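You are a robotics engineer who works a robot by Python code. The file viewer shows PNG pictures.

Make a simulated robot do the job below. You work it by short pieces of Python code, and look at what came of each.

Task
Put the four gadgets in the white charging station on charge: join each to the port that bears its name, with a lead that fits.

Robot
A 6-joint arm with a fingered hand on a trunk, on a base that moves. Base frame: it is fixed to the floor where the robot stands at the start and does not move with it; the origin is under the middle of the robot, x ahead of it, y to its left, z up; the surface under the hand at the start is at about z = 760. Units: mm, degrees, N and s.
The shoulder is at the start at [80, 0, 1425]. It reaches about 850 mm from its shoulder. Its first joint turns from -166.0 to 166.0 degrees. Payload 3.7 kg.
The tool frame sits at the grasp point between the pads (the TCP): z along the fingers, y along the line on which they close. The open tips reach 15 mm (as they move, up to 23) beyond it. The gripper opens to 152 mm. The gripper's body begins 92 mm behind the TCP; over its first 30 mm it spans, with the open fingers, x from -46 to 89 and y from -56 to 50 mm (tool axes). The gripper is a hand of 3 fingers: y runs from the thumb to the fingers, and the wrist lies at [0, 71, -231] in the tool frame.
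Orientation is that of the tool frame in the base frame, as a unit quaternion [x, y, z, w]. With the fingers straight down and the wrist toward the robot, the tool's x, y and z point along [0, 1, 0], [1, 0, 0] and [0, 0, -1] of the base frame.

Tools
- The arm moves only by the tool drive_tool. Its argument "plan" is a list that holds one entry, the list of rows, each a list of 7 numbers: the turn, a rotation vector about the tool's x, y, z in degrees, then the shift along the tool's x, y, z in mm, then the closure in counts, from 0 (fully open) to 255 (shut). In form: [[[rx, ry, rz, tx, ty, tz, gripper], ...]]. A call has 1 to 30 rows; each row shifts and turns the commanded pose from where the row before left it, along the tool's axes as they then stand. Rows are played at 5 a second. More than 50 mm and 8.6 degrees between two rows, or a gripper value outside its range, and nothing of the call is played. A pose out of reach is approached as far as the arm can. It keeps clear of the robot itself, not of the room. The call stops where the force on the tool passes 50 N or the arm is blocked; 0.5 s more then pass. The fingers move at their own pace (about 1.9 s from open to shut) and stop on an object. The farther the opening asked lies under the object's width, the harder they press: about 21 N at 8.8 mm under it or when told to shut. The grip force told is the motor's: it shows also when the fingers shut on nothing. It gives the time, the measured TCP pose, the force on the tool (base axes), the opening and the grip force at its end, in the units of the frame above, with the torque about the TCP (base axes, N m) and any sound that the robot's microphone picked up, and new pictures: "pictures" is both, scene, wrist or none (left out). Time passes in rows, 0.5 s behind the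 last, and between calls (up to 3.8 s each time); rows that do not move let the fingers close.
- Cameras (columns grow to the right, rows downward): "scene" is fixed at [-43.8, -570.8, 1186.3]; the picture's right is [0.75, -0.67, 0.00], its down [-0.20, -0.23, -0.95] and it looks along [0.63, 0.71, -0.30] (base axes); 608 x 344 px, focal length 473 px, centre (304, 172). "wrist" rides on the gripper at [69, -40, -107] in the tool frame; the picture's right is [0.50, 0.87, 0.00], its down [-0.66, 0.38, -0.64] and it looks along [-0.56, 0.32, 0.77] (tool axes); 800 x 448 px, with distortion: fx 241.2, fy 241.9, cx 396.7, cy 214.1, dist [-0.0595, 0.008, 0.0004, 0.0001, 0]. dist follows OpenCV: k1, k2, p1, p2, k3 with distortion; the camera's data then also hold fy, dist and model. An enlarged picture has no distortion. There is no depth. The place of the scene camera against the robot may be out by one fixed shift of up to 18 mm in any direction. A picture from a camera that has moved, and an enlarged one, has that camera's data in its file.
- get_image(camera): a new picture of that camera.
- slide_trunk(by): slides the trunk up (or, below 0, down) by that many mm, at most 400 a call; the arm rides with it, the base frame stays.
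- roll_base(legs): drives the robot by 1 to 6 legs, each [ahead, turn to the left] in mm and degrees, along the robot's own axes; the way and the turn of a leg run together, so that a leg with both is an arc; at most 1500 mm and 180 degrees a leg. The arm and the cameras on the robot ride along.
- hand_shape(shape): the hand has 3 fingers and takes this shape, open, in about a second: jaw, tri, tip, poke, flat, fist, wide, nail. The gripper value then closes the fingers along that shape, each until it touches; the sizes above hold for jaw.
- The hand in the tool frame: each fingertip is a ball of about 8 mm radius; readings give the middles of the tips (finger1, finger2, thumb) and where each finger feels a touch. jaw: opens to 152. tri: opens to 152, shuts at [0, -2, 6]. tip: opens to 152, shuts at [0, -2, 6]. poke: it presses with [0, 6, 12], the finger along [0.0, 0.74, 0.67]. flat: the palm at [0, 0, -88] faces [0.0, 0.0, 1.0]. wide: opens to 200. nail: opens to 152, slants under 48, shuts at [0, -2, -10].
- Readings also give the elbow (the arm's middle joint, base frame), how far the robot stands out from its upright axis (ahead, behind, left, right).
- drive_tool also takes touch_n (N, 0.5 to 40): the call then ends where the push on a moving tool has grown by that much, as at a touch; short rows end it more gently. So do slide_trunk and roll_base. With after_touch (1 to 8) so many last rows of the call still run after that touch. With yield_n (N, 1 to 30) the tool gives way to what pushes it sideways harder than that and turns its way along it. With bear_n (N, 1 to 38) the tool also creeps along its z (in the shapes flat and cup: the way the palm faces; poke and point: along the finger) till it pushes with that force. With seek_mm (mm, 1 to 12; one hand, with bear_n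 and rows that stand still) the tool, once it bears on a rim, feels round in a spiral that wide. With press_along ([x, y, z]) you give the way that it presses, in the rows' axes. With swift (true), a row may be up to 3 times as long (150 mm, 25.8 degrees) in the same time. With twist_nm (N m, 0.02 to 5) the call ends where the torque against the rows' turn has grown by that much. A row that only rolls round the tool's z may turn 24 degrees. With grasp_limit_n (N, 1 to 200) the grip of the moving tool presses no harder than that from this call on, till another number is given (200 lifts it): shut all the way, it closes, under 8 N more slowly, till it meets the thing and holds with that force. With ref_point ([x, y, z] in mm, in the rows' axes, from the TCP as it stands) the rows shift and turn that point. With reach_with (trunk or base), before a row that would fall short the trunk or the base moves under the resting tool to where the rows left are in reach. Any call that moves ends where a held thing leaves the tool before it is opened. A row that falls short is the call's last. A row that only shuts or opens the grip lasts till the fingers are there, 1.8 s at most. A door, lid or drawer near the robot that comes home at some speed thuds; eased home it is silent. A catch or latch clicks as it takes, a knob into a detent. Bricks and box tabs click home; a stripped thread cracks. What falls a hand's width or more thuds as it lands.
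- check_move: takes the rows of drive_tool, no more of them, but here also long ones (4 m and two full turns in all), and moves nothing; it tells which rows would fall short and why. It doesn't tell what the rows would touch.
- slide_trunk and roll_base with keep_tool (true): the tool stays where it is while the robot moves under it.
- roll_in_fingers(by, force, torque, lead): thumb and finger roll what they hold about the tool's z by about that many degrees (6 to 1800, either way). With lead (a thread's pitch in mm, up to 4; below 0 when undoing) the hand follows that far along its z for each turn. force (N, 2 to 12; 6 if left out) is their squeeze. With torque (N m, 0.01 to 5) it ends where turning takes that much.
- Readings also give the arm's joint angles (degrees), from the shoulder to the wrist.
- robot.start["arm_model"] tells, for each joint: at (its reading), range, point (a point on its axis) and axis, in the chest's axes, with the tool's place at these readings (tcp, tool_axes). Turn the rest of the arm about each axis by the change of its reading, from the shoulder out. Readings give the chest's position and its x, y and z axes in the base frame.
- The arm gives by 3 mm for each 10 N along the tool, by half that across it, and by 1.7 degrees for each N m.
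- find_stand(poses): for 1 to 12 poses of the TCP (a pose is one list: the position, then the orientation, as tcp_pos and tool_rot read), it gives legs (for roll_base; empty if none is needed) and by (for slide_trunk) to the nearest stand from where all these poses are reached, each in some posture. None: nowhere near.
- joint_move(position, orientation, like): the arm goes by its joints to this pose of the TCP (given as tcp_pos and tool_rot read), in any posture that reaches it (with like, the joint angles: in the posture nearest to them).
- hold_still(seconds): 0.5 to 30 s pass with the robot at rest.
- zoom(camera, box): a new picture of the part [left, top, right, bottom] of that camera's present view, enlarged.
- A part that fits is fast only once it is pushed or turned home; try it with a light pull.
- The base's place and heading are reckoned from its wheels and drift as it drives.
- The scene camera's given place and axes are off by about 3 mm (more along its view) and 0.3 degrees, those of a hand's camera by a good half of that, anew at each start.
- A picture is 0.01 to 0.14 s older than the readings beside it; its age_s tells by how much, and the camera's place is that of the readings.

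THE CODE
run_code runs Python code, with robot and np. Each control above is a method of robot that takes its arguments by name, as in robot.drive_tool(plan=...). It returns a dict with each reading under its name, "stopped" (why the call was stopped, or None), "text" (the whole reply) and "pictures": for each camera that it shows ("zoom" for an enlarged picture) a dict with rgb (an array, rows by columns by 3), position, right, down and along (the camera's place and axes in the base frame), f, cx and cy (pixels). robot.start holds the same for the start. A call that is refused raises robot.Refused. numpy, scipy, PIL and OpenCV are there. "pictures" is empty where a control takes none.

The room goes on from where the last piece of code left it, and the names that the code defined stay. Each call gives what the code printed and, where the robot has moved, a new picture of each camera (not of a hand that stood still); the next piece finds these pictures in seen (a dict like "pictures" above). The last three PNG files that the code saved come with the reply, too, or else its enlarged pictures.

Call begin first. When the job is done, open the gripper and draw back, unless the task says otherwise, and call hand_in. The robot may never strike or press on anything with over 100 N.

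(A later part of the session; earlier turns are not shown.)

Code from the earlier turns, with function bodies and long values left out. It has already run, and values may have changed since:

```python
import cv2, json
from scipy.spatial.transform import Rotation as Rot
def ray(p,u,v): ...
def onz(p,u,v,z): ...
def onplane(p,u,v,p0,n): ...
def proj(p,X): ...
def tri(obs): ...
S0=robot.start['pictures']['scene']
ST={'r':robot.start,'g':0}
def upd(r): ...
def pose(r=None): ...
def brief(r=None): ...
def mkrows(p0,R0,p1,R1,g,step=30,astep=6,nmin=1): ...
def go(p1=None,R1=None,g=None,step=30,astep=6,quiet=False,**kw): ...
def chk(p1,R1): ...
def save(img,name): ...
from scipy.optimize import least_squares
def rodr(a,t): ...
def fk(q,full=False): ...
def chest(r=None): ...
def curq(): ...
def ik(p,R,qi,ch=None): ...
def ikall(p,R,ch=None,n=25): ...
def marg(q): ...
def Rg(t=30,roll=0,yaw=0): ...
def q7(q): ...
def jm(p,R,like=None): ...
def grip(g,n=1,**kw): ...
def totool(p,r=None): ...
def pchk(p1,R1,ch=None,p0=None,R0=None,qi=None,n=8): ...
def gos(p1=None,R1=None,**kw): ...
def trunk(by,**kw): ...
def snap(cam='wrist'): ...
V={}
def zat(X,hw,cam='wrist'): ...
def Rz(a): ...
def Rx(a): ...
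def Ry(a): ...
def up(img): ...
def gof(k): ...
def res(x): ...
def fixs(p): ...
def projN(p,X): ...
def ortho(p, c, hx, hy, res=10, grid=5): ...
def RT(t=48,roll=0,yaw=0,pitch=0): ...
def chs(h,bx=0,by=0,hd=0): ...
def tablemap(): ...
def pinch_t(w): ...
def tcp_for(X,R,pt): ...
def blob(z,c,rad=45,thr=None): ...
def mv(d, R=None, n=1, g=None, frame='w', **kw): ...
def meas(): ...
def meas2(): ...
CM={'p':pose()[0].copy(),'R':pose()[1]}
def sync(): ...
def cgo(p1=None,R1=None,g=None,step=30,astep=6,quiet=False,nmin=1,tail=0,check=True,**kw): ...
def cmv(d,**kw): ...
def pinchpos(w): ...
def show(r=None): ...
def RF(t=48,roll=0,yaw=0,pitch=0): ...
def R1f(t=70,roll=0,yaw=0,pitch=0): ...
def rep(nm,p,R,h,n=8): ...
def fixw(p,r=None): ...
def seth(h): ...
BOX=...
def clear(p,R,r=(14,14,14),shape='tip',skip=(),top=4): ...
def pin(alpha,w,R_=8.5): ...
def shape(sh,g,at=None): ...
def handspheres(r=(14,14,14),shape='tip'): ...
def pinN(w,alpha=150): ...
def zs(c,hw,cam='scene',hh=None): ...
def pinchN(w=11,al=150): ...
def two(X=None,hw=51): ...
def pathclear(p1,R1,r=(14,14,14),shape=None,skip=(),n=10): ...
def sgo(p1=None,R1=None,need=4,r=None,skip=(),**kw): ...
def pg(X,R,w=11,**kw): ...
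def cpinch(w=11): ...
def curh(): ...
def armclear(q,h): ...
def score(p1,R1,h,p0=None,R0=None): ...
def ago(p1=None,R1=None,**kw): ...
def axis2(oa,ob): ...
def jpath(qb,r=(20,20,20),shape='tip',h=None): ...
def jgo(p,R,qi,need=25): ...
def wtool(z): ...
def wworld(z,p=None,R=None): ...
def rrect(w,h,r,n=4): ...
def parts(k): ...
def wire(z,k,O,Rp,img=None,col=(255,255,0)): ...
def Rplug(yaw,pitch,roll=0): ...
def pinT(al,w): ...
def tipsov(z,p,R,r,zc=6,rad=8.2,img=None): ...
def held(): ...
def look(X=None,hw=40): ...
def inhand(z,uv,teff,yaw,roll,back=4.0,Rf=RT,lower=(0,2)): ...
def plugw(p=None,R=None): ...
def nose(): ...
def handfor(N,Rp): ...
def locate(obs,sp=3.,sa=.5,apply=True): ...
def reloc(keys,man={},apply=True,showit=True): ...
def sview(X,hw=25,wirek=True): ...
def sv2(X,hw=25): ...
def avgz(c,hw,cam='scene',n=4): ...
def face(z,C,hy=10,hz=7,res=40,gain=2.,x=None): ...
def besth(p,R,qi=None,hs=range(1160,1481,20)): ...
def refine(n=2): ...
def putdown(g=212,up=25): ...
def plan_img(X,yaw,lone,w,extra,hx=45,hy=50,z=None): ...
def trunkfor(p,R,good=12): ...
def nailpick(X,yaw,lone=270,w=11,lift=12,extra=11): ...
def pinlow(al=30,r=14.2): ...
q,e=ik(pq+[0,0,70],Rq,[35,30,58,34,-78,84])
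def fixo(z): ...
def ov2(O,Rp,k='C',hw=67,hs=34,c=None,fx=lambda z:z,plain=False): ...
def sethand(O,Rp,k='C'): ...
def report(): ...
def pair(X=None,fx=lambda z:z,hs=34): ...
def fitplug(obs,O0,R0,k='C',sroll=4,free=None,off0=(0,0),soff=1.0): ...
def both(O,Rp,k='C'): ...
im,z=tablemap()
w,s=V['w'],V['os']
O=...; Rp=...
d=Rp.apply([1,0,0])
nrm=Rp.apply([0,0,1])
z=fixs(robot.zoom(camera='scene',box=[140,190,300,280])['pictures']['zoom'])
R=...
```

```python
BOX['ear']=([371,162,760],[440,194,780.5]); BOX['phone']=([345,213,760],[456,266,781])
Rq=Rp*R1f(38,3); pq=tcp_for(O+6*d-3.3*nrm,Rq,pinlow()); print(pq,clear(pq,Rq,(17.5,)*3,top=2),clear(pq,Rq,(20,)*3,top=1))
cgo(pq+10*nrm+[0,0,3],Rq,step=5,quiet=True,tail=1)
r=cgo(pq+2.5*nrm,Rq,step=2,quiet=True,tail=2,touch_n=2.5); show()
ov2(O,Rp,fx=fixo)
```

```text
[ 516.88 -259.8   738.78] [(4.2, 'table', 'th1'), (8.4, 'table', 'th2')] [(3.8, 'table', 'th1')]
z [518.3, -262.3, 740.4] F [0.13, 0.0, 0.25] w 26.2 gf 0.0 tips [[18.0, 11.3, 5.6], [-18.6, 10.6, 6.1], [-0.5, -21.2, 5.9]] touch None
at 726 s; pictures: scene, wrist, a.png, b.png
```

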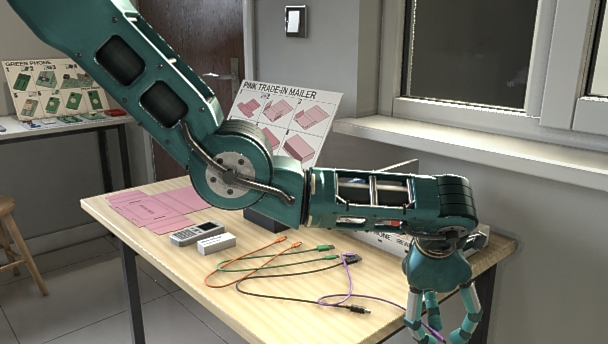

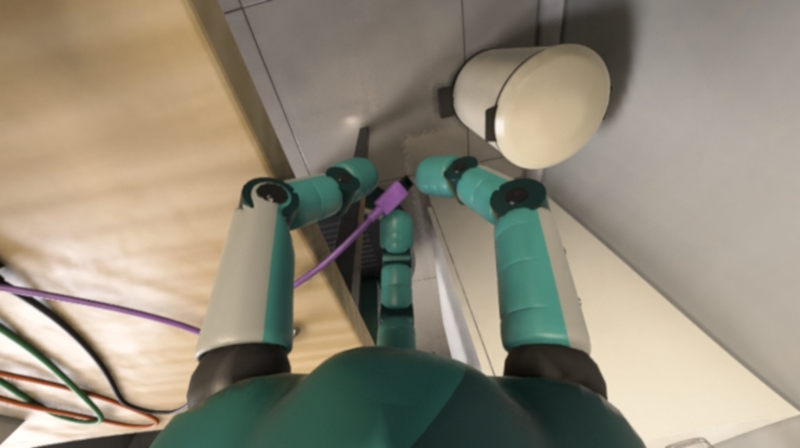

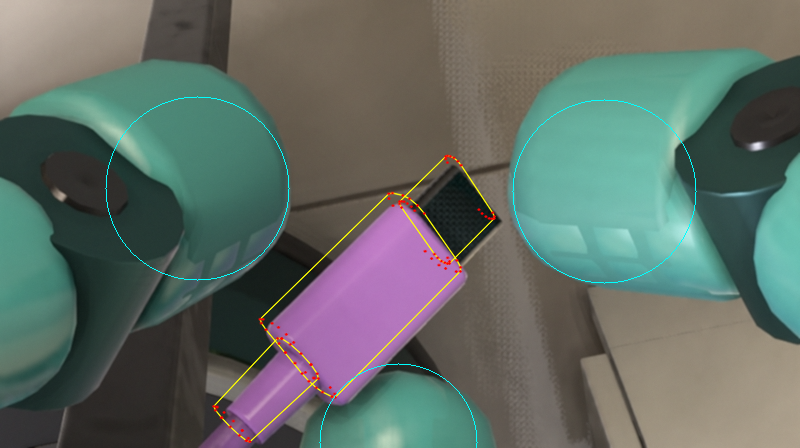

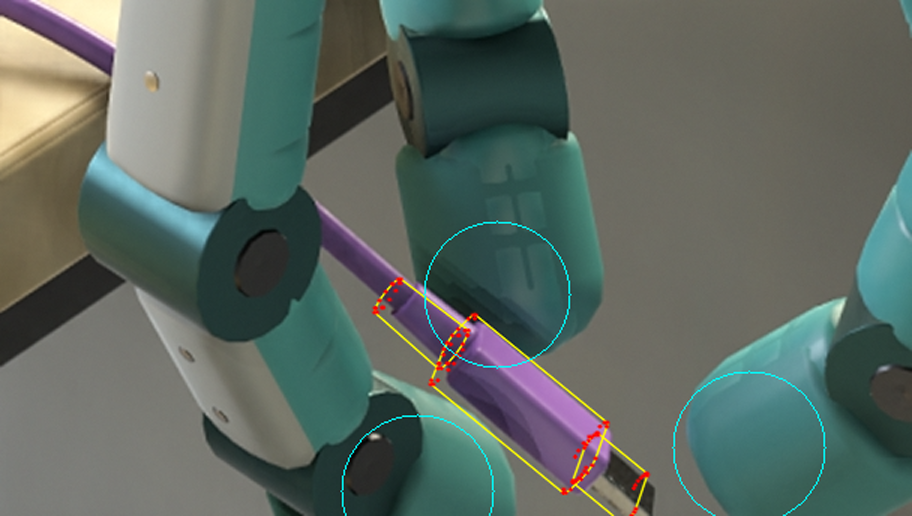

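```python
r=cgo(pq,Rq,g=221,step=1.3,quiet=True,tail=2); show()
grip(246,4,grasp_limit_n=3); show(); a=pair(fx=fixo)
sgo(CM['p']+[2,-6,14],Rp*R1f(50,1),step=6,astep=4,need=1); show()
ago([532,-235,785],R1f(45,0,-60),step=12,astep=5,need=1); show()
ago([545,-150,783],R1f(50,0,-35),step=14,astep=5,need=1); show()
b=pair(); save(np.vstack([a,b]),'a.png')
```

```text
z [517.0, -259.8, 738.6] F [0.06, -0.36, 0.27] w 18.6 gf 2.4 tips [[10.2, 6.4, 3.5], [-11.6, 6.6, 4.6], [0.4, -15.7, 5.3]] touch [[3.5, 3.5, 8.3], [-5.6, 2.2, 2.1], [-3.3, -7.6, 3.9]] 
z [517.0, -259.8, 738.6] F [0.16, -0.2, -0.16] w 16.2 gf 3.6 tips [[10.1, 6.3, 3.5], [-12.8, 6.9, 5.2], [-0.6, -13.9, 5.0]] touch [[4.0, 4.0, 9.8], [-6.8, 1.9, 2.4], [-3.7, -8.4, 3.8]] 
z [519.2, -265.4, 753.8] F [-0.2, -0.4, 0.3] w 15.8 gf 3.2 tips [[10.1, 6.3, 3.5], [-10.5, 7.1, 5.8], [-0.6, -13.9, 5.0]] touch [[3.7, 3.6, 9.0], [-6.0, 2.2, 2.3], [-2.9, -7.8, 3.9]] 
z [532.6, -236.9, 786.6] F [0.8, 0.2, 0.1] w 15.0 gf 2.3 tips [[10.1, 6.3, 3.5], [-11.2, 7.1, 5.2], [-0.6, -13.9, 5.0]] touch [[3.6, 4.0, 9.2], [-6.0, 2.2, 3.9], [-3.2, -7.7, 4.2]] 
z [544.9, -150.9, 785.0] F [0.2, -0.5, -0.1] w 13.7 gf 2.8 tips [[10.0, 5.6, 5.6], [-11.2, 7.1, 5.2], [-0.6, -13.9, 5.0]] touch [[4.6, 4.1, 9.3], [-6.1, 0.7, 3.8], [-2.0, -7.5, 3.9]]
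at 735 s; pictures: scene, wrist, a.png
```

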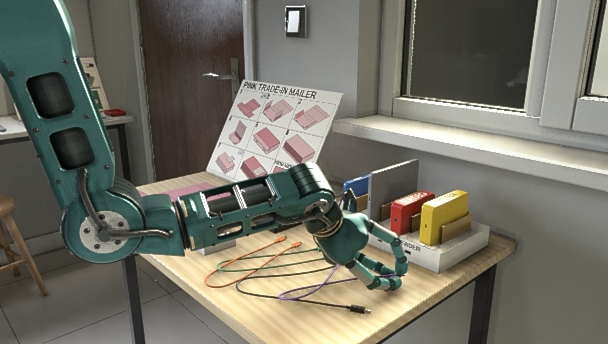

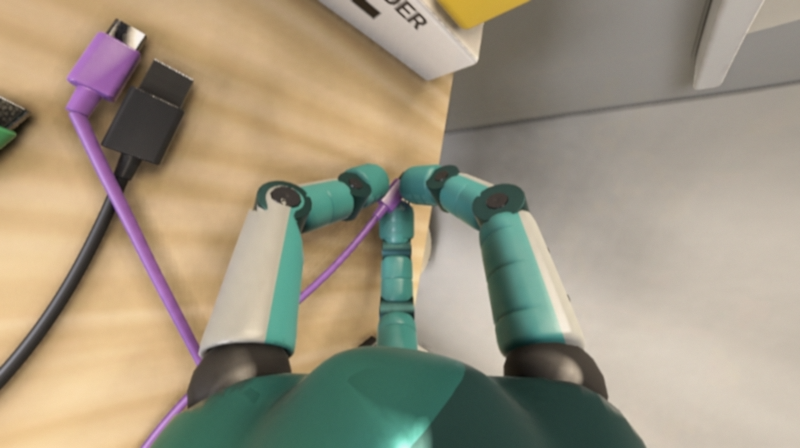

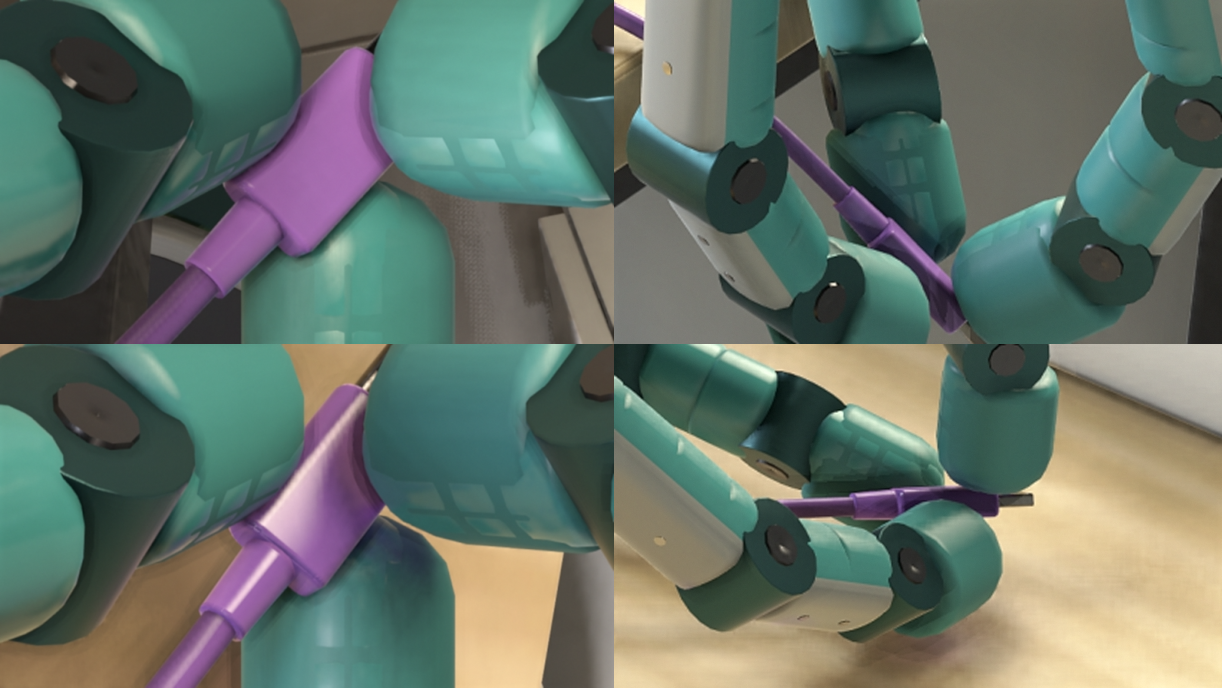

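```python
sgo([540,-140,777],R1f(42,0,-25),step=6,need=.5,touch_n=2); show()
sgo([540,-140,779],need=0)
grip(212,3,grasp_limit_n=200); 
sgo(CM['p']+[0,0,70],step=20,need=-2)
ago([510,-130,870],R1f(30,0,-25),step=25)
shape('nail',200)
R=Rg(0,0,-20); q,e=ik([515,-130,860],R,[10,28,60,-35,-90,-80]); print(q,e,jpath(q))
im,z=tablemap(); save(im,'map.png')
```

```text
Traceback (most recent call last):
  File "code168", line 1, in <module>
    sgo([540,-140,777],R1f(42,0,-25),step=6,need=.5,touch_n=2); show()
    ~~~^^^^^^^^^^^^^^^^^^^^^^^^^^^^^^^^^^^^^^^^^^^^^^^^^^^^^^^
  File "code64", line 11, in sgo
    if c[0]<need: raise Exception(f'too close {c}')
                  ^^^^^^^^^^^^^^^^^^^^^^^^^^^^^^^^^
Exception: too close (-1.9, 'table', 'th0', np.float64(1.0))
at 735 s; pictures: none, as the robot has not moved
```

```python
sgo([540,-140,782],R1f(42,0,-25),step=6,need=.5); show()
grip(214,3,grasp_limit_n=200); show()
sgo(CM['p']+[0,0,70],step=20,need=-2)
ago([510,-130,870],R1f(30,0,-25),step=25)
shape('nail',200)
R=Rg(0,0,-20); q,e=ik([515,-130,860],R,[10,28,60,-35,-90,-80]); print(q,e,jpath(q))
im,z=tablemap(); save(im,'map.png')
```

```text
z [540.4, -142.5, 782.6] F [0.2, -0.4, -0.4] w 12.1 gf 2.7 tips [[10.0, 5.6, 5.6], [-11.2, 7.1, 5.2], [0.0, -13.8, 5.4]] touch [[3.3, 4.1, 8.8], [-5.5, 2.2, 3.5], [-2.0, -8.2, 3.5]] 
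z [540.3, -142.4, 782.7] F [-0.07, 0.0, -0.22] w 24.0 gf 0.1 tips [[17.9, 10.3, 5.0], [-18.5, 9.6, 6.2], [0.3, -19.5, 5.9]] touch None 
[   7.82   31.43   80.56  -43.62 -114.37  -95.73] 6.509265747005171e-12 (((30.0, 'yellow', 'f20'), 184, [584.0, -134.0, 867.0]), 146, 853.0)
at 744 s; pictures: scene, wrist, map.png
```

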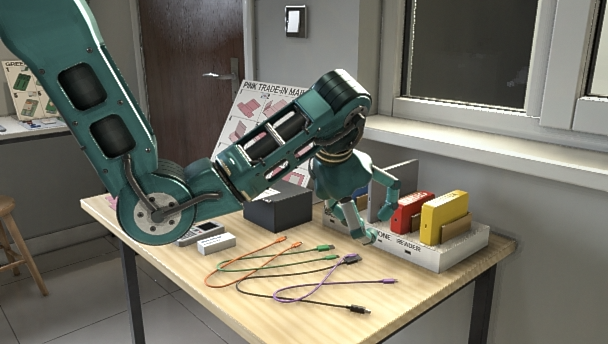

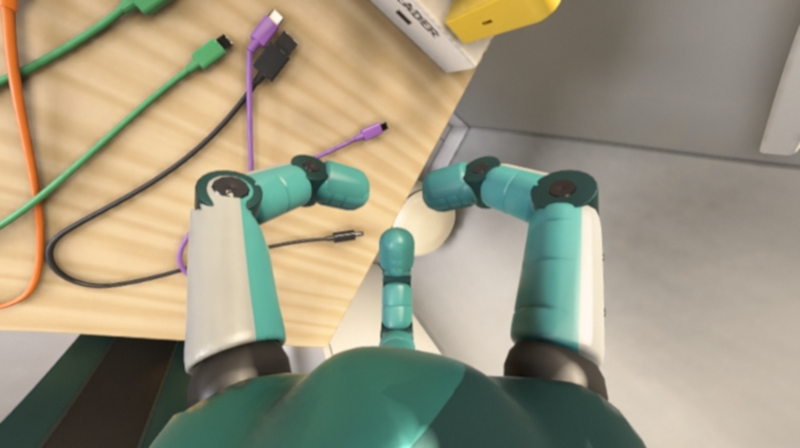

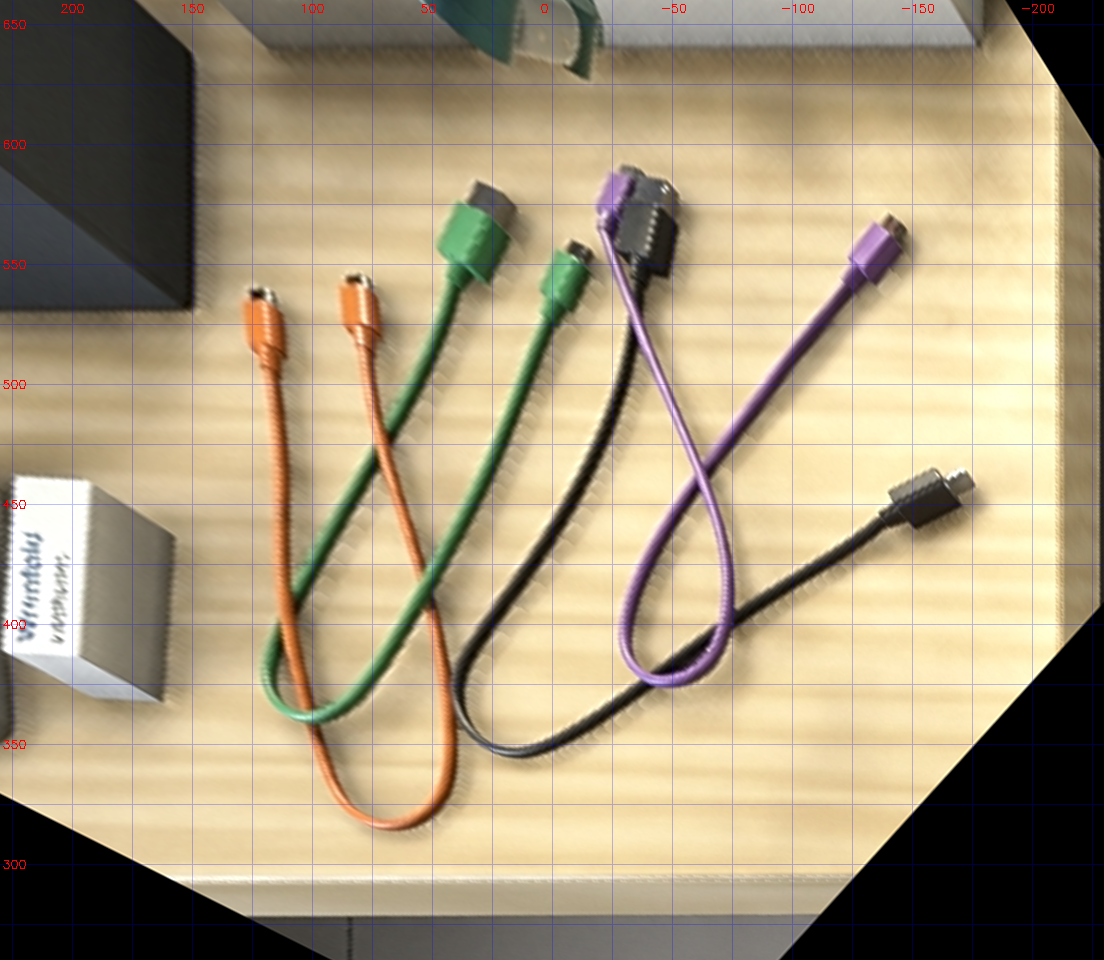

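```python
r=upd(robot.slide_trunk(by=50.)); sync()
jgo([505,-140,880],Rg(0,0,-10),[10,28,70,-40,-100,-90])
def hover(X,yaw,lone,z=805,g=195,back=0):
    R=Rg(0,0,yaw); off=R.apply([.866,-.5,0])*18
    trunkfor([X[0],X[1],757],R); ago([X[0]+off[0],X[1]+off[1],z],R,step=25,astep=7,tail=1,g=g); refine(1)
hover([548,-138],-33,270)
save(plan_img([548,-138],-35,270,10.5,11),'a.png')
```

```text
jpath [   9.   26.   83.  -42. -105. -102.] (((37.3, 'yellow', 'f20'), 208, [577.0, -125.0, 897.0]), 176, 877.0)
Traceback (most recent call last):
  File "code170", line 2, in <module>
    jgo([505,-140,880],Rg(0,0,-10),[10,28,70,-40,-100,-90])
    ~~~^^^^^^^^^^^^^^^^^^^^^^^^^^^^^^^^^^^^^^^^^^^^^^^^^^^^
  File "code95", line 10, in jgo
    r=upd(robot.joint_move(position=[float(x) for x in p],orientation=R.as_quat().tolist(),like=q7(q))); sync()
          ~~~~~~~~~~~~~~~~^^^^^^^^^^^^^^^^^^^^^^^^^^^^^^^^^^^^^^^^^^^^^^^^^^^^^^^^^^^^^^^^^^^^^^^^^^^^
Refused: it found no way there; nothing moved
at 745 s; pictures: scene, wrist
```

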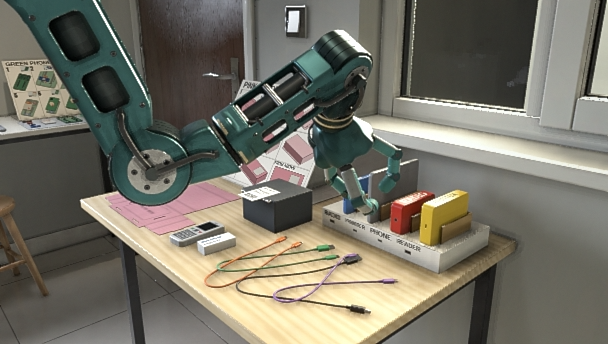

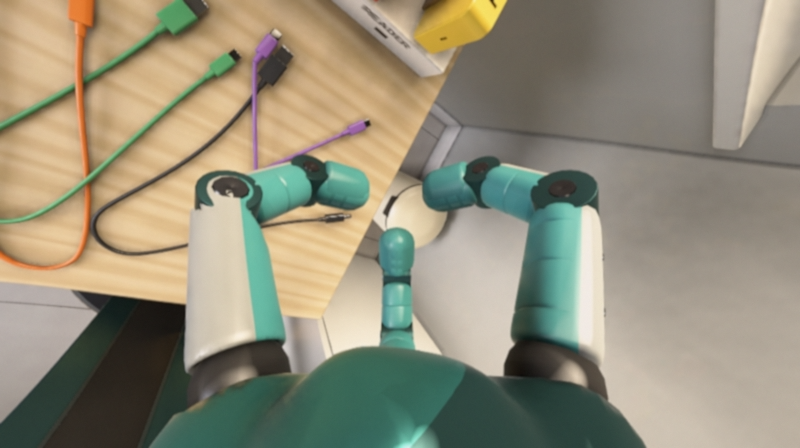

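```python
def jfollow(p,R,qi,need=20):
    q,e=ik(p,R,qi); assert e<.5 and marg(q)>1,(q,e)
    c=jpath(q); print('jpath',q.round(),c); assert c[0][0][0]>need and c[1]>10
    qa=curq(); cp,cR=chest(); n=int(max(np.abs(q-qa).max()/6.5,3))+1
    a0,B0=fk(qa); a1,B1=fk(q); e0=CM['p']-(cR@a0+cp); e1=np.array(p)-(cR@a1+cp)
    pp,RR=CM['p'],CM['R']; rows=[]
    for s_ in np.linspace(0,1,n+1)[1:]:
        a,B=fk(qa+(q-qa)*s_); pn=cR@a+cp+e0*(1-s_)+e1*s_; Rn=Rot.from_matrix(cR@B) if s_<1 else R
        rows+=mkrows(pp,RR,pn,Rn,ST['g'],40,8.3,1); pp,RR=pn,Rn
    for i in range(0,len(rows),30):
        r=upd(robot.drive_tool(plan=[rows[i:i+30]]))
        if r['stopped']: print(r['stopped']); break
    grip(ST['g'],2); sync(); print('q',curq(),'miss',(CM['p']-p).round(1),[k for k in r if k.startswith('out of')])
def hover(X,yaw,lone,z=805,g=195,back=0):
    R=Rg(0,0,yaw); off=R.apply([.866,-.5,0])*18
    trunkfor([X[0],X[1],757],R); ago([X[0]+off[0],X[1]+off[1],z],R,step=25,astep=7,tail=1,g=g); refine(1)
jfollow([505,-140,880],Rg(0,0,-10),[10,28,70,-40,-100,-90])
hover([548,-138],-33,270)
save(plan_img([548,-138],-35,270,10.5,11),'a.png')
```

```text
jpath [   9.   26.   83.  -42. -105. -102.] (((37.3, 'yellow', 'f20'), 208, [577.0, -125.0, 897.0]), 176, 877.0)
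q [   9.3   26.6   82.5  -41.5 -105.  -102.1] miss [ 0.8 -0.5  0.7] []
trunk -> 1293
trunk -> 1357
refine [-1.33  0.32  0.1 ] [ 0.14 -0.08 -0.11]
at 757 s; pictures: scene, wrist, a.png
```

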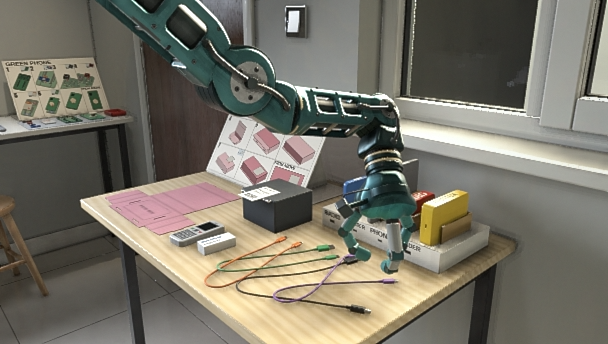

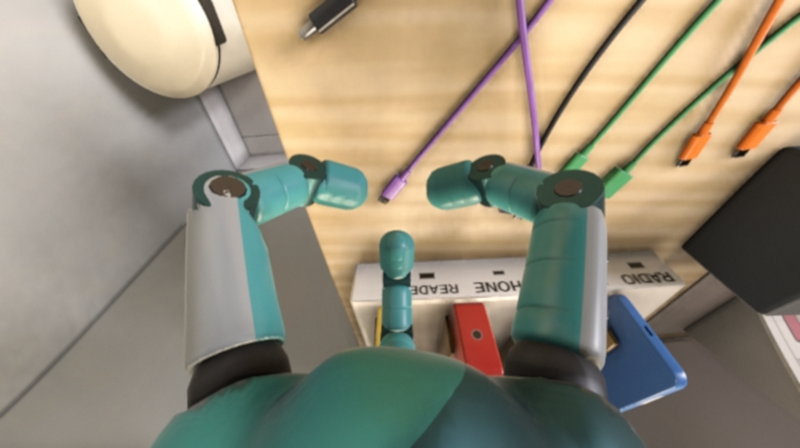

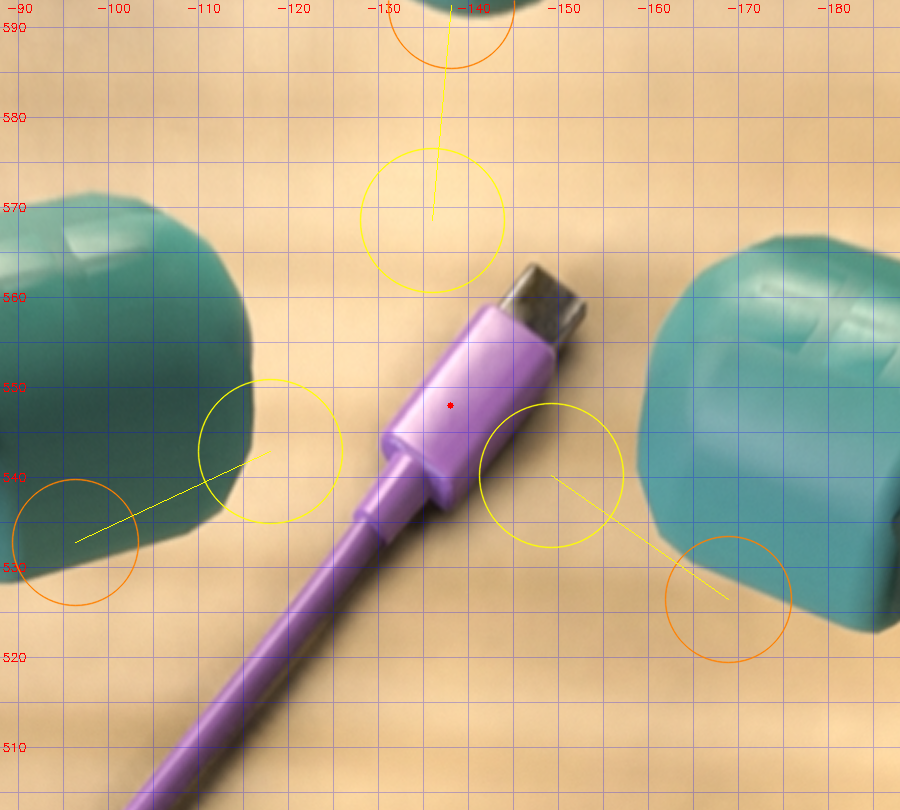

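```python
ok=nailpick([548.3,-140.3],-38,lone=270,w=10.5,extra=12); assert ok
ago([555,-90,785],Rg(0,0,-15),step=14,astep=5,need=2); held()
ago([545,-10,792],Rg(0,0,10),step=14,astep=5,need=2); held()
ago([505,70,798],Rg(0,0,40),step=14,astep=5,need=2); held(); show()
im,z=tablemap(); save(im,'map.png')
```

```text
trunk -> 1294
z [551.6, -137.1, 758.6] F [0.0, -0.8, -0.4] w 22.8 gf 0.0 tips [[17.2, 9.6, -9.7], [-16.5, 9.8, -10.1], [0.3, -20.2, -10.1]] touch [[17.5, 9.8, -1.8], None, None] stopped in row 19: the force on the tool changed by as much as was asked; the commanded pose now lies on the row's line, as far along as the tool got
z [551.7, -137.2, 758.4] F [-0.61, 0.31, 2.34] w 23.0 gf 0.1 tips [[17.2, 9.6, -9.7], [-16.5, 9.8, -10.1], [0.3, -20.2, -10.1]] touch [[17.3, 10.0, -2.3], [-17.3, 9.4, -1.8], None] 
z [552.7, -138.3, 757.7] F [-0.01, 0.08, 3.53] w 12.6 gf 4.9 tips [[13.0, 7.9, -9.7], [-10.8, 6.1, -9.5], [-0.5, -15.5, -10.6]] touch [[12.8, 6.0, -2.8], [-8.3, 1.1, -4.2], [0.0, -10.6, -5.9]] 
z [550.2, -136.8, 768.8] F [0.15, 0.08, -0.08] w 12.0 gf 5.1 tips [[11.5, 6.8, -9.4], [-10.8, 6.1, -9.5], [0.2, -15.7, -10.9]] touch [[9.5, -0.1, -4.5], [-7.9, -0.3, -5.0], [-0.2, -9.1, -6.0]] 
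z [504.8, 71.8, 800.4] F [-0.5, 0.0, -0.6] w 11.4 gf 4.7 tips [[11.1, 6.3, -10.6], [-9.8, 5.3, -9.6], [0.2, -15.7, -10.9]] touch [[10.3, -0.3, -4.9], [-8.3, -0.2, -4.7], [0.6, -9.5, -4.4]]
at 772 s; pictures: scene, wrist, pick.png, map.png
```

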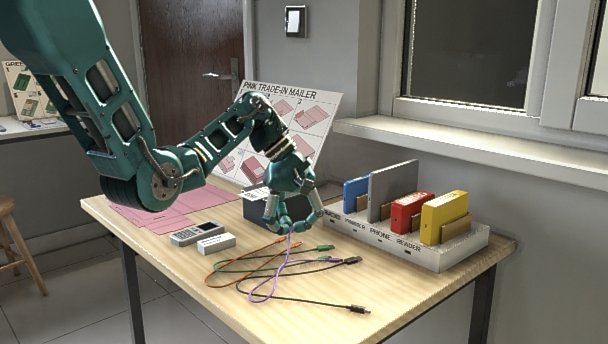

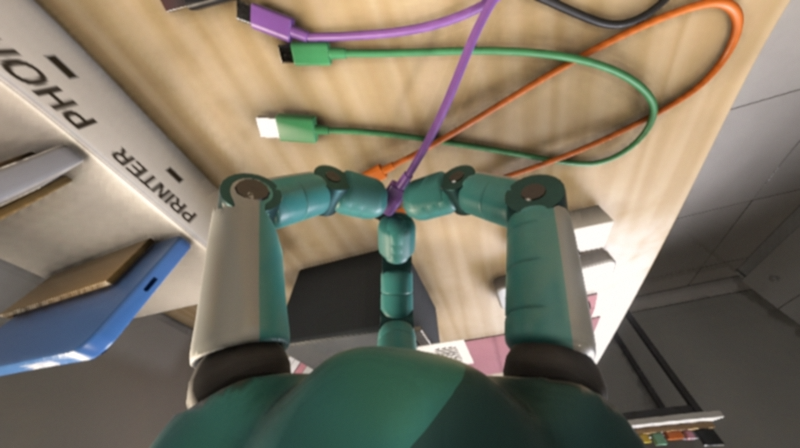

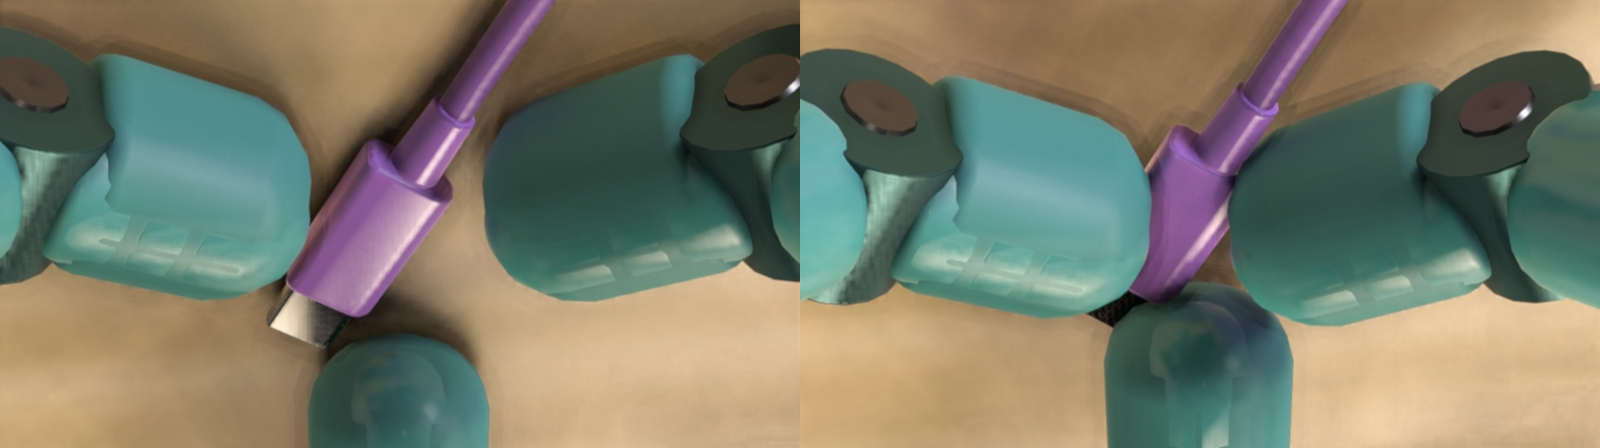

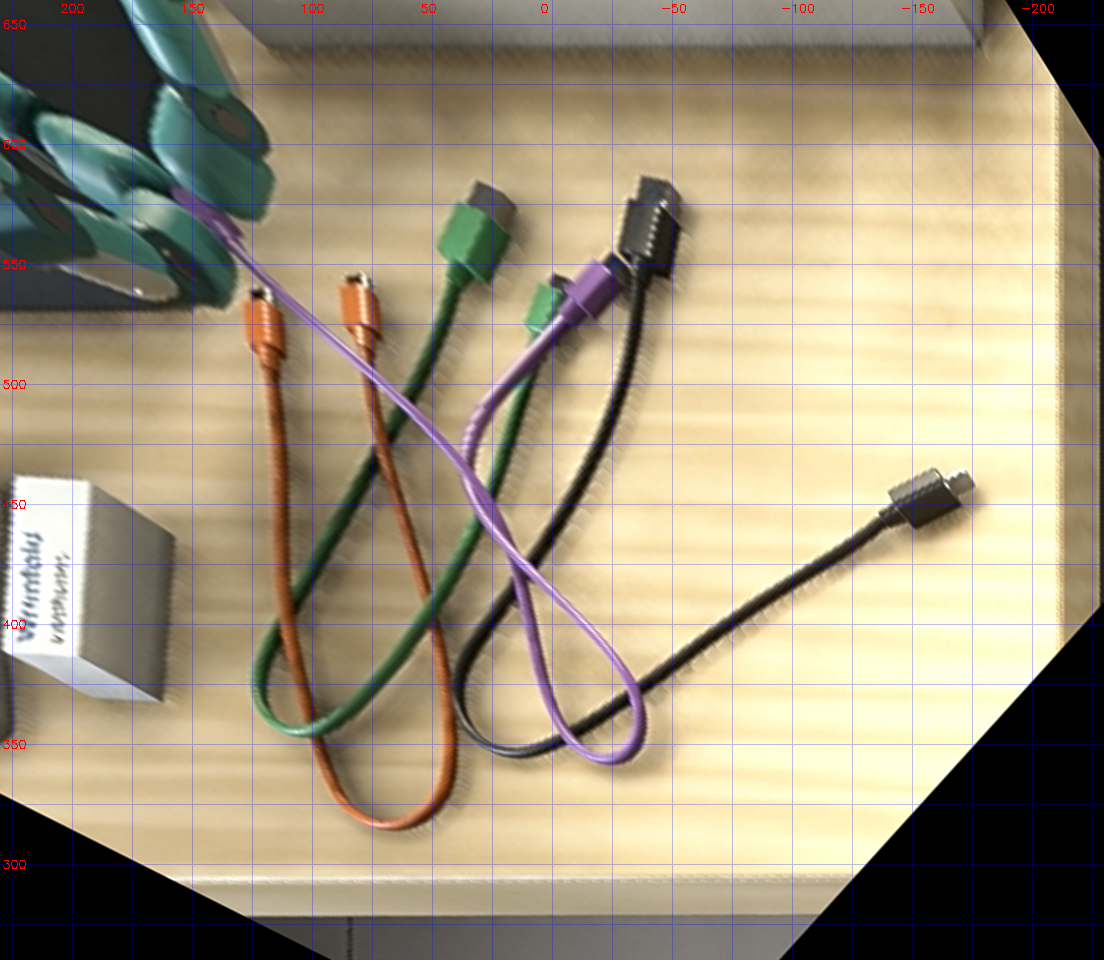

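```python
ago([450,130,800],Rg(0,0,62),step=14,astep=5,need=2); held()
ago([402,160,794],Rg(0,0,78),step=12,astep=5,need=2,tail=1); held(); refine(1); show()
z=wworld(zat([403,165,781],130)); V['w']=z; save(ortho(z,[403,165,780],50,45,res=9),'a.png')
save(cv2.resize(zs([230,250],67)['rgb'],None,fx=1.5,fy=1.5),'b.png')
```

```text
refine [-0.37  1.87  0.67] [ 0.09  0.07 -0.18]
z [401.9, 161.9, 794.7] F [0.6, -0.6, -0.5] w 11.6 gf 5.1 tips [[11.1, 6.3, -10.6], [-10.8, 6.1, -10.5], [0.2, -15.7, -10.9]] touch [[9.6, -0.4, -4.7], [-8.2, -0.5, -5.3], [0.3, -9.4, -5.3]]
at 778 s; pictures: scene, wrist, a.png, b.png
```

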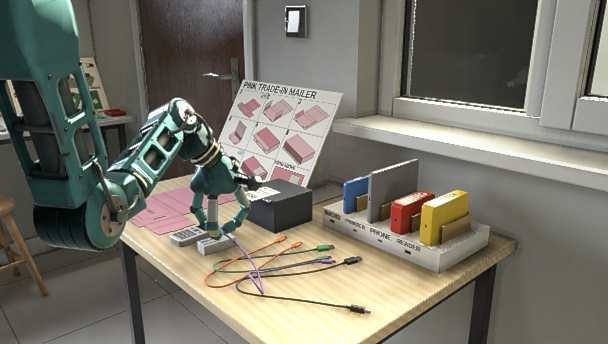

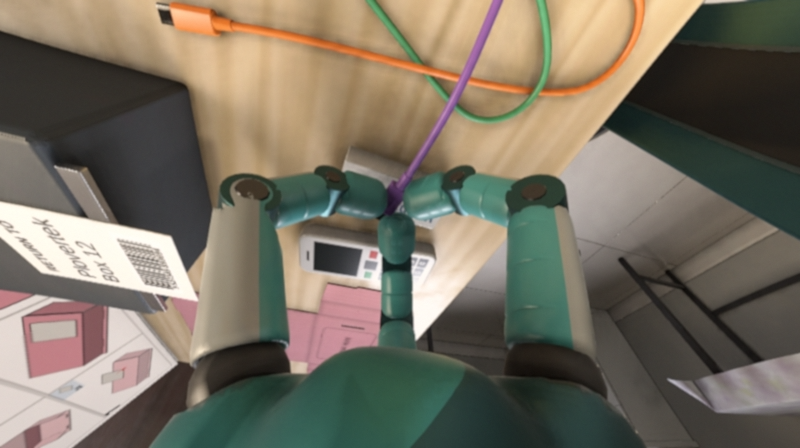

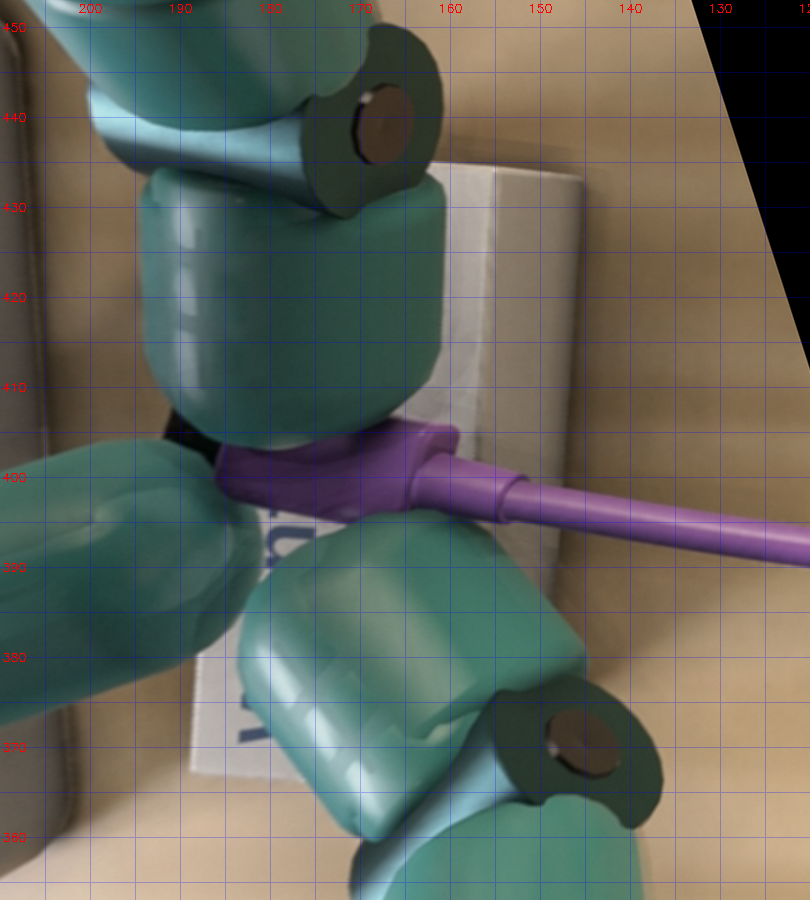

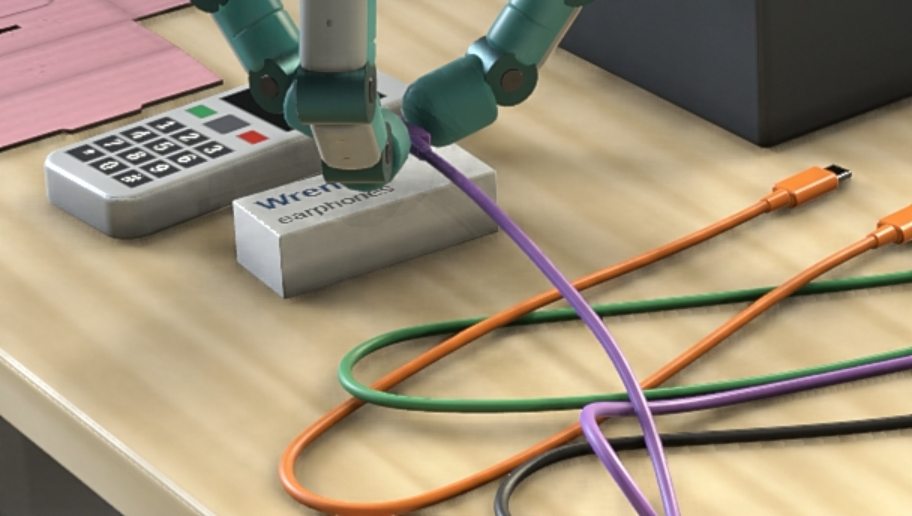

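```python
BOX['ear']=([367,155.5,760],[435,189,780.3]); BOX['phone']=([340,205,760],[452,260,781])
cmv([0,1,-10],step=5,quiet=True)
r=cmv([0,0,-9],step=1,touch_n=1.5,quiet=True); show()
grip(214,3,grasp_limit_n=200); show()
cmv([0,0,30],step=6,quiet=True,tail=2); refine(1)
V['a']=wworld(zat([404,158,783],50)); V['s']=fixs(zs(proj(fixs(S0),[404,162,783]),34))
save(V['a']['rgb'],'a.png'); save(cv2.resize(V['s']['rgb'],None,fx=1.5,fy=1.5),'b.png')
```

```text
z [401.5, 162.4, 779.2] F [1.0, -0.5, 1.0] w 11.8 gf 5.0 tips [[11.6, 6.8, -10.6], [-10.3, 6.4, -11.1], [0.2, -14.7, -11.0]] touch [[10.2, 1.1, -5.5], [-8.3, 0.0, -5.6], [0.2, -8.8, -5.0]] stopped in row 8: the force on the tool changed by as much as was asked; the commanded pose now lies on the row's line, as far along as the tool got
z [401.6, 162.5, 779.1] F [-0.14, -0.34, 0.06] w 24.4 gf 0.0 tips [[16.9, 10.2, -9.3], [-17.5, 9.8, -10.8], [0.2, -21.2, -10.0]] touch None 
refine [ 1.03  0.3  -0.27] [-0.02  0.03 -0.05]
at 785 s; pictures: scene, wrist, a.png, b.png
```

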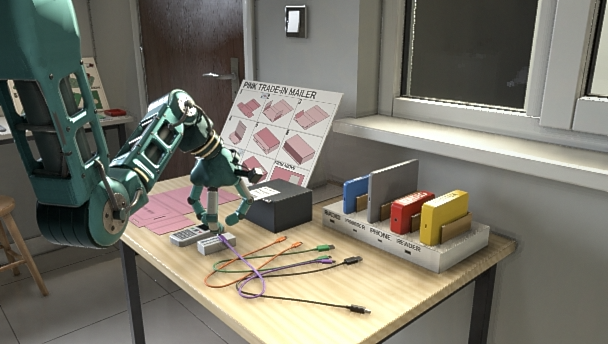

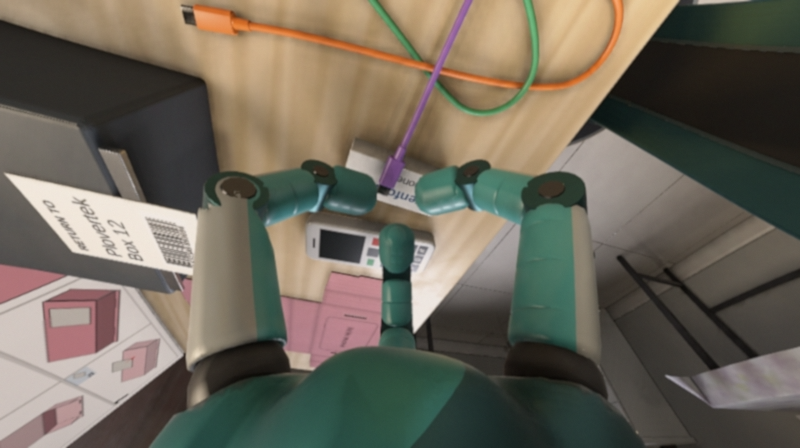

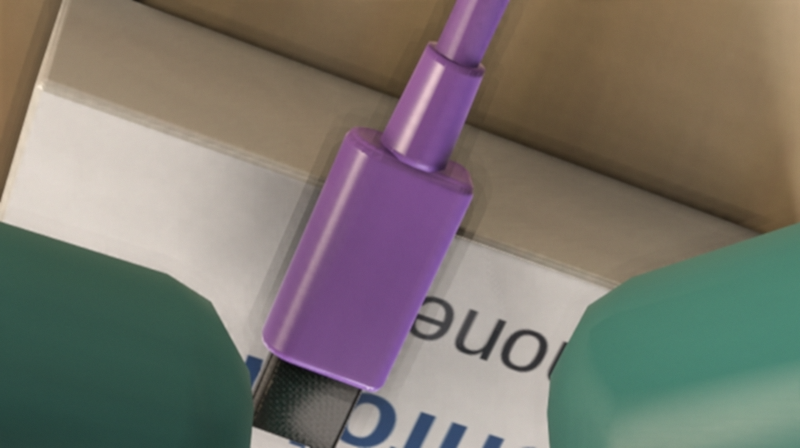

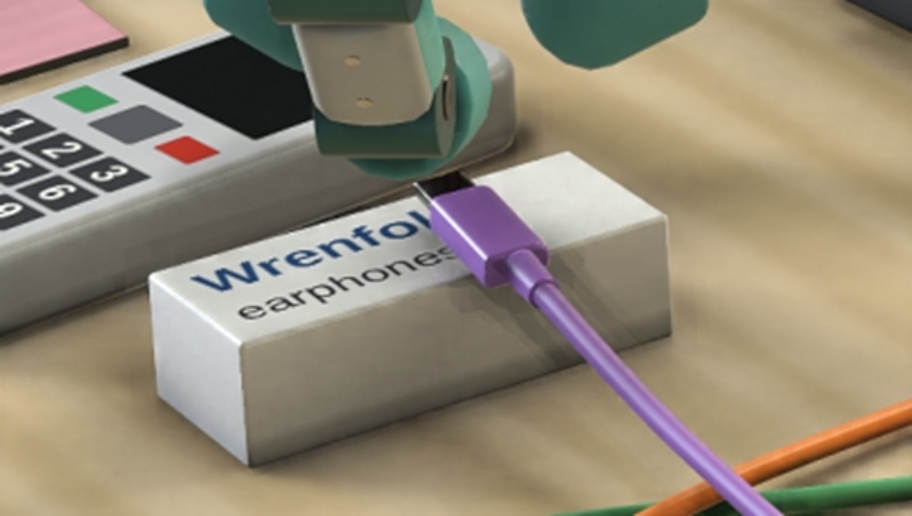

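```python
def fitplug(obs,O0,R0,k='C',sroll=4,free=None,off0=(0,0),soff=1.0,zc=None):
    def sh(z,x):
        if z is not free: return z
        q=dict(z); q['position']=np.array(z['position'])-x[6]*np.array(z['right'])+x[7]*np.array(z['down']); return q
    def f(x):
        R=R0*Rot.from_rotvec(np.radians(x[3:6])); O=O0+x[:3]; r=[]
        for z,pt_,uv in obs:
            z=sh(z,x); X=O+R.apply([pt_,0,0] if np.isscalar(pt_) else pt_); dep=(X-z['position'])@z['along']; r+=list((proj(z,X)-uv)*dep/z['f']/.3)
        ez=0 if zc is None else ((O+R.apply(zc[0]))[2]-zc[1])/.2
        return np.r_[r,ez,x[:3]/15,x[3]/sroll,x[4:6]/30,(x[6:]-off0)/soff]
    s=least_squares(f,np.r_[np.zeros(6),off0]); print('fit res mm',(s.fun[:-9]*.3).round(2),'scene off (right,up)',s.x[6:].round(2))
    if free is not None: V['os2']=sh(free,s.x)
    O,R=O0+s.x[:3],R0*Rot.from_rotvec(np.radians(s.x[3:6])); e=R.as_euler('ZYX',degrees=True); print('O',O.round(1),'yaw %.1f pitch %.1f roll %.1f'%(e[0],-e[1],e[2])); return O,R
w,s=V['a'],V['s']; V['w']=w
O,Rp=fitplug([(w,-9,(460,60)),(w,0,(415,155)),(w,[18,-4.6,2.4],(265,348)),(w,[18,4.6,2.4],(378,389)),(w,[24.7,-3.7,1.2],(253,426)),(s,-9,(539/1.5,293/1.5)),(s,0,(517/1.5,266/1.5)),(s,[24.7,3.7,1.2],(415/1.5,182/1.5)),(s,[24.7,-3.7,1.2],(461/1.5,171/1.5))],np.array([403,150,783.]),Rplug(84,5),free=s,soff=6,zc=([6,0,-3],780.4))
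save(both(O,Rp),'a.png')
d=Rp.apply([1,0,0]); nrm=Rp.apply([0,0,1])
for te in (58,62,66,70):
    Rq=Rp*R1f(te,0); pq=tcp_for(O-7*d-4.7*nrm,Rq,pinlow(r=11)); print(te,pq.round(1),clear(pq,Rq,(14,)*3,top=2),besth(pq,Rq,[10,15,50,44,-100,-55],hs=range(1280,1481,20)))
```

```text
fit res mm [ 0.14 -0.52 -0.15  0.47  0.38  0.34 -0.13  0.26 -0.25 -0.54  0.45  0.22 -0.47 -0.25  0.03  0.09 -0.02 -0.05] scene off (right,up) [1.84 2.29]
O [405.4 152.2 782.5] yaw 83.8 pitch 8.5 roll 0.8
58 [404.5 143.6 783.8] [(-2.0, 'ear', 'th0'), (0.6, 'ear', 'f20')] (14.1, 1380, [9.0, 25.0, 30.0, 33.0, -99.0, -62.0])
62 [404.5 143.1 783.6] [(-2.2, 'ear', 'th0'), (0.4, 'ear', 'f20')] (11.7, 1360, [11.0, 23.0, 35.0, 36.0, -103.0, -63.0])
66 [404.4 142.6 783.4] [(-2.3, 'ear', 'th0'), (-1.6, 'table', 'f22')] (7.8, 1340, [12.0, 22.0, 39.0, 38.0, -107.0, -64.0])
70 [404.4 142.2 783.2] [(-5.0, 'table', 'f22'), (-3.8, 'table', 'th2')] (6.8, 1340, [13.0, 28.0, 23.0, 39.0, -102.0, -72.0])
at 785 s; pictures: a.png
```

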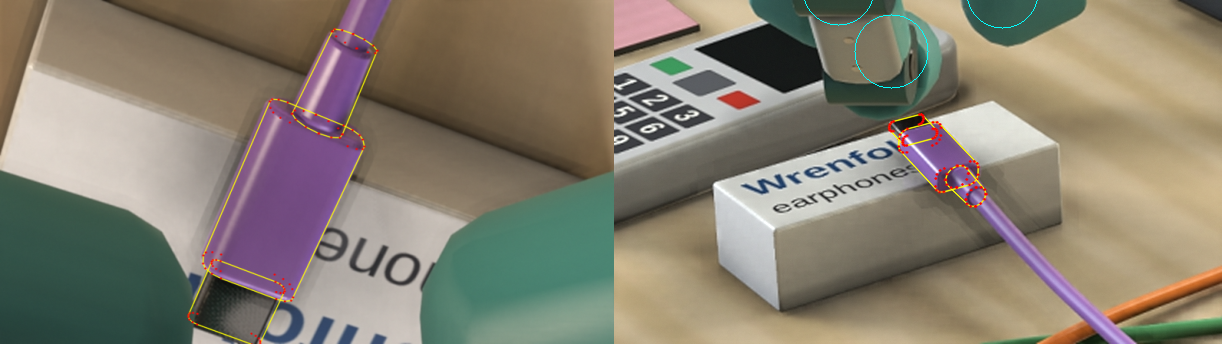

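```python
Rq=Rp*R1f(55,0); pq=tcp_for(O-7.5*d-3.2*nrm,Rq,pinlow(r=11)); print(pq,clear(pq,Rq,(15,)*3))
ago([402,140,880],Rg(0,0,70),step=25,astep=7)
shape('tip',226)
for h in (1380,1400,1420,1440): print(h,[ik(pp,Rq,[9,25,30,33,-99,-62],chs(h))[0].round() for pp in (pq+[0,0,90],pq+[0,0,30],pq)],ik(*pose(),curq(),chs(h))[0].round())
print(curh()); q,e=ik(pq+[0,0,80],Rq,[9,25,30,33,-99,-62]); print(q,e,jpath(q))
```

```text
[404.5  143.24 785.35] [(-1.0, 'ear', 'th0'), (1.7, 'ear', 'f20'), (4.3, 'table', 'f21'), (5.1, 'table', 'th1')]
1380 [array([   7.,   15.,   65.,   38., -115.,  -45.]), array([   8.,   17.,   55.,   34., -111.,  -51.]), array([   8.,   22.,   40.,   32., -102.,  -57.])] [ -33.    2.  111.  -31.  -86. -133.]
1400 [array([   8.,   15.,   63.,   37., -115.,  -47.]), array([   8.,   20.,   46.,   33., -106.,  -55.]), array([  8.,  32.,  13.,  31., -89., -65.])] [ -33.    1.  107.  -31.  -83. -130.]
1420 [array([   8.,   15.,   61.,   35., -115.,  -48.]), array([  8.,  24.,  32.,  32., -98., -59.]), array([  8.,  31.,  13.,  31., -86., -65.])] [ -33.    1.  103.  -31.  -79. -128.]
1440 [array([   8.,   17.,   55.,   34., -111.,  -51.]), array([  8.,  31.,  13.,  31., -87., -65.]), array([  8.,  29.,  13.,  31., -84., -65.])] [ -33.    1.   99.  -32.  -75. -126.]
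1294.0
[   3.78    7.21   85.85   47.26 -115.    -31.57] 87.10391415330622 (((2.1, 'ear', 'th1'), 147, [403.0, 206.0, 818.0]), 117, 814.0)
at 790 s; pictures: scene, wrist
```

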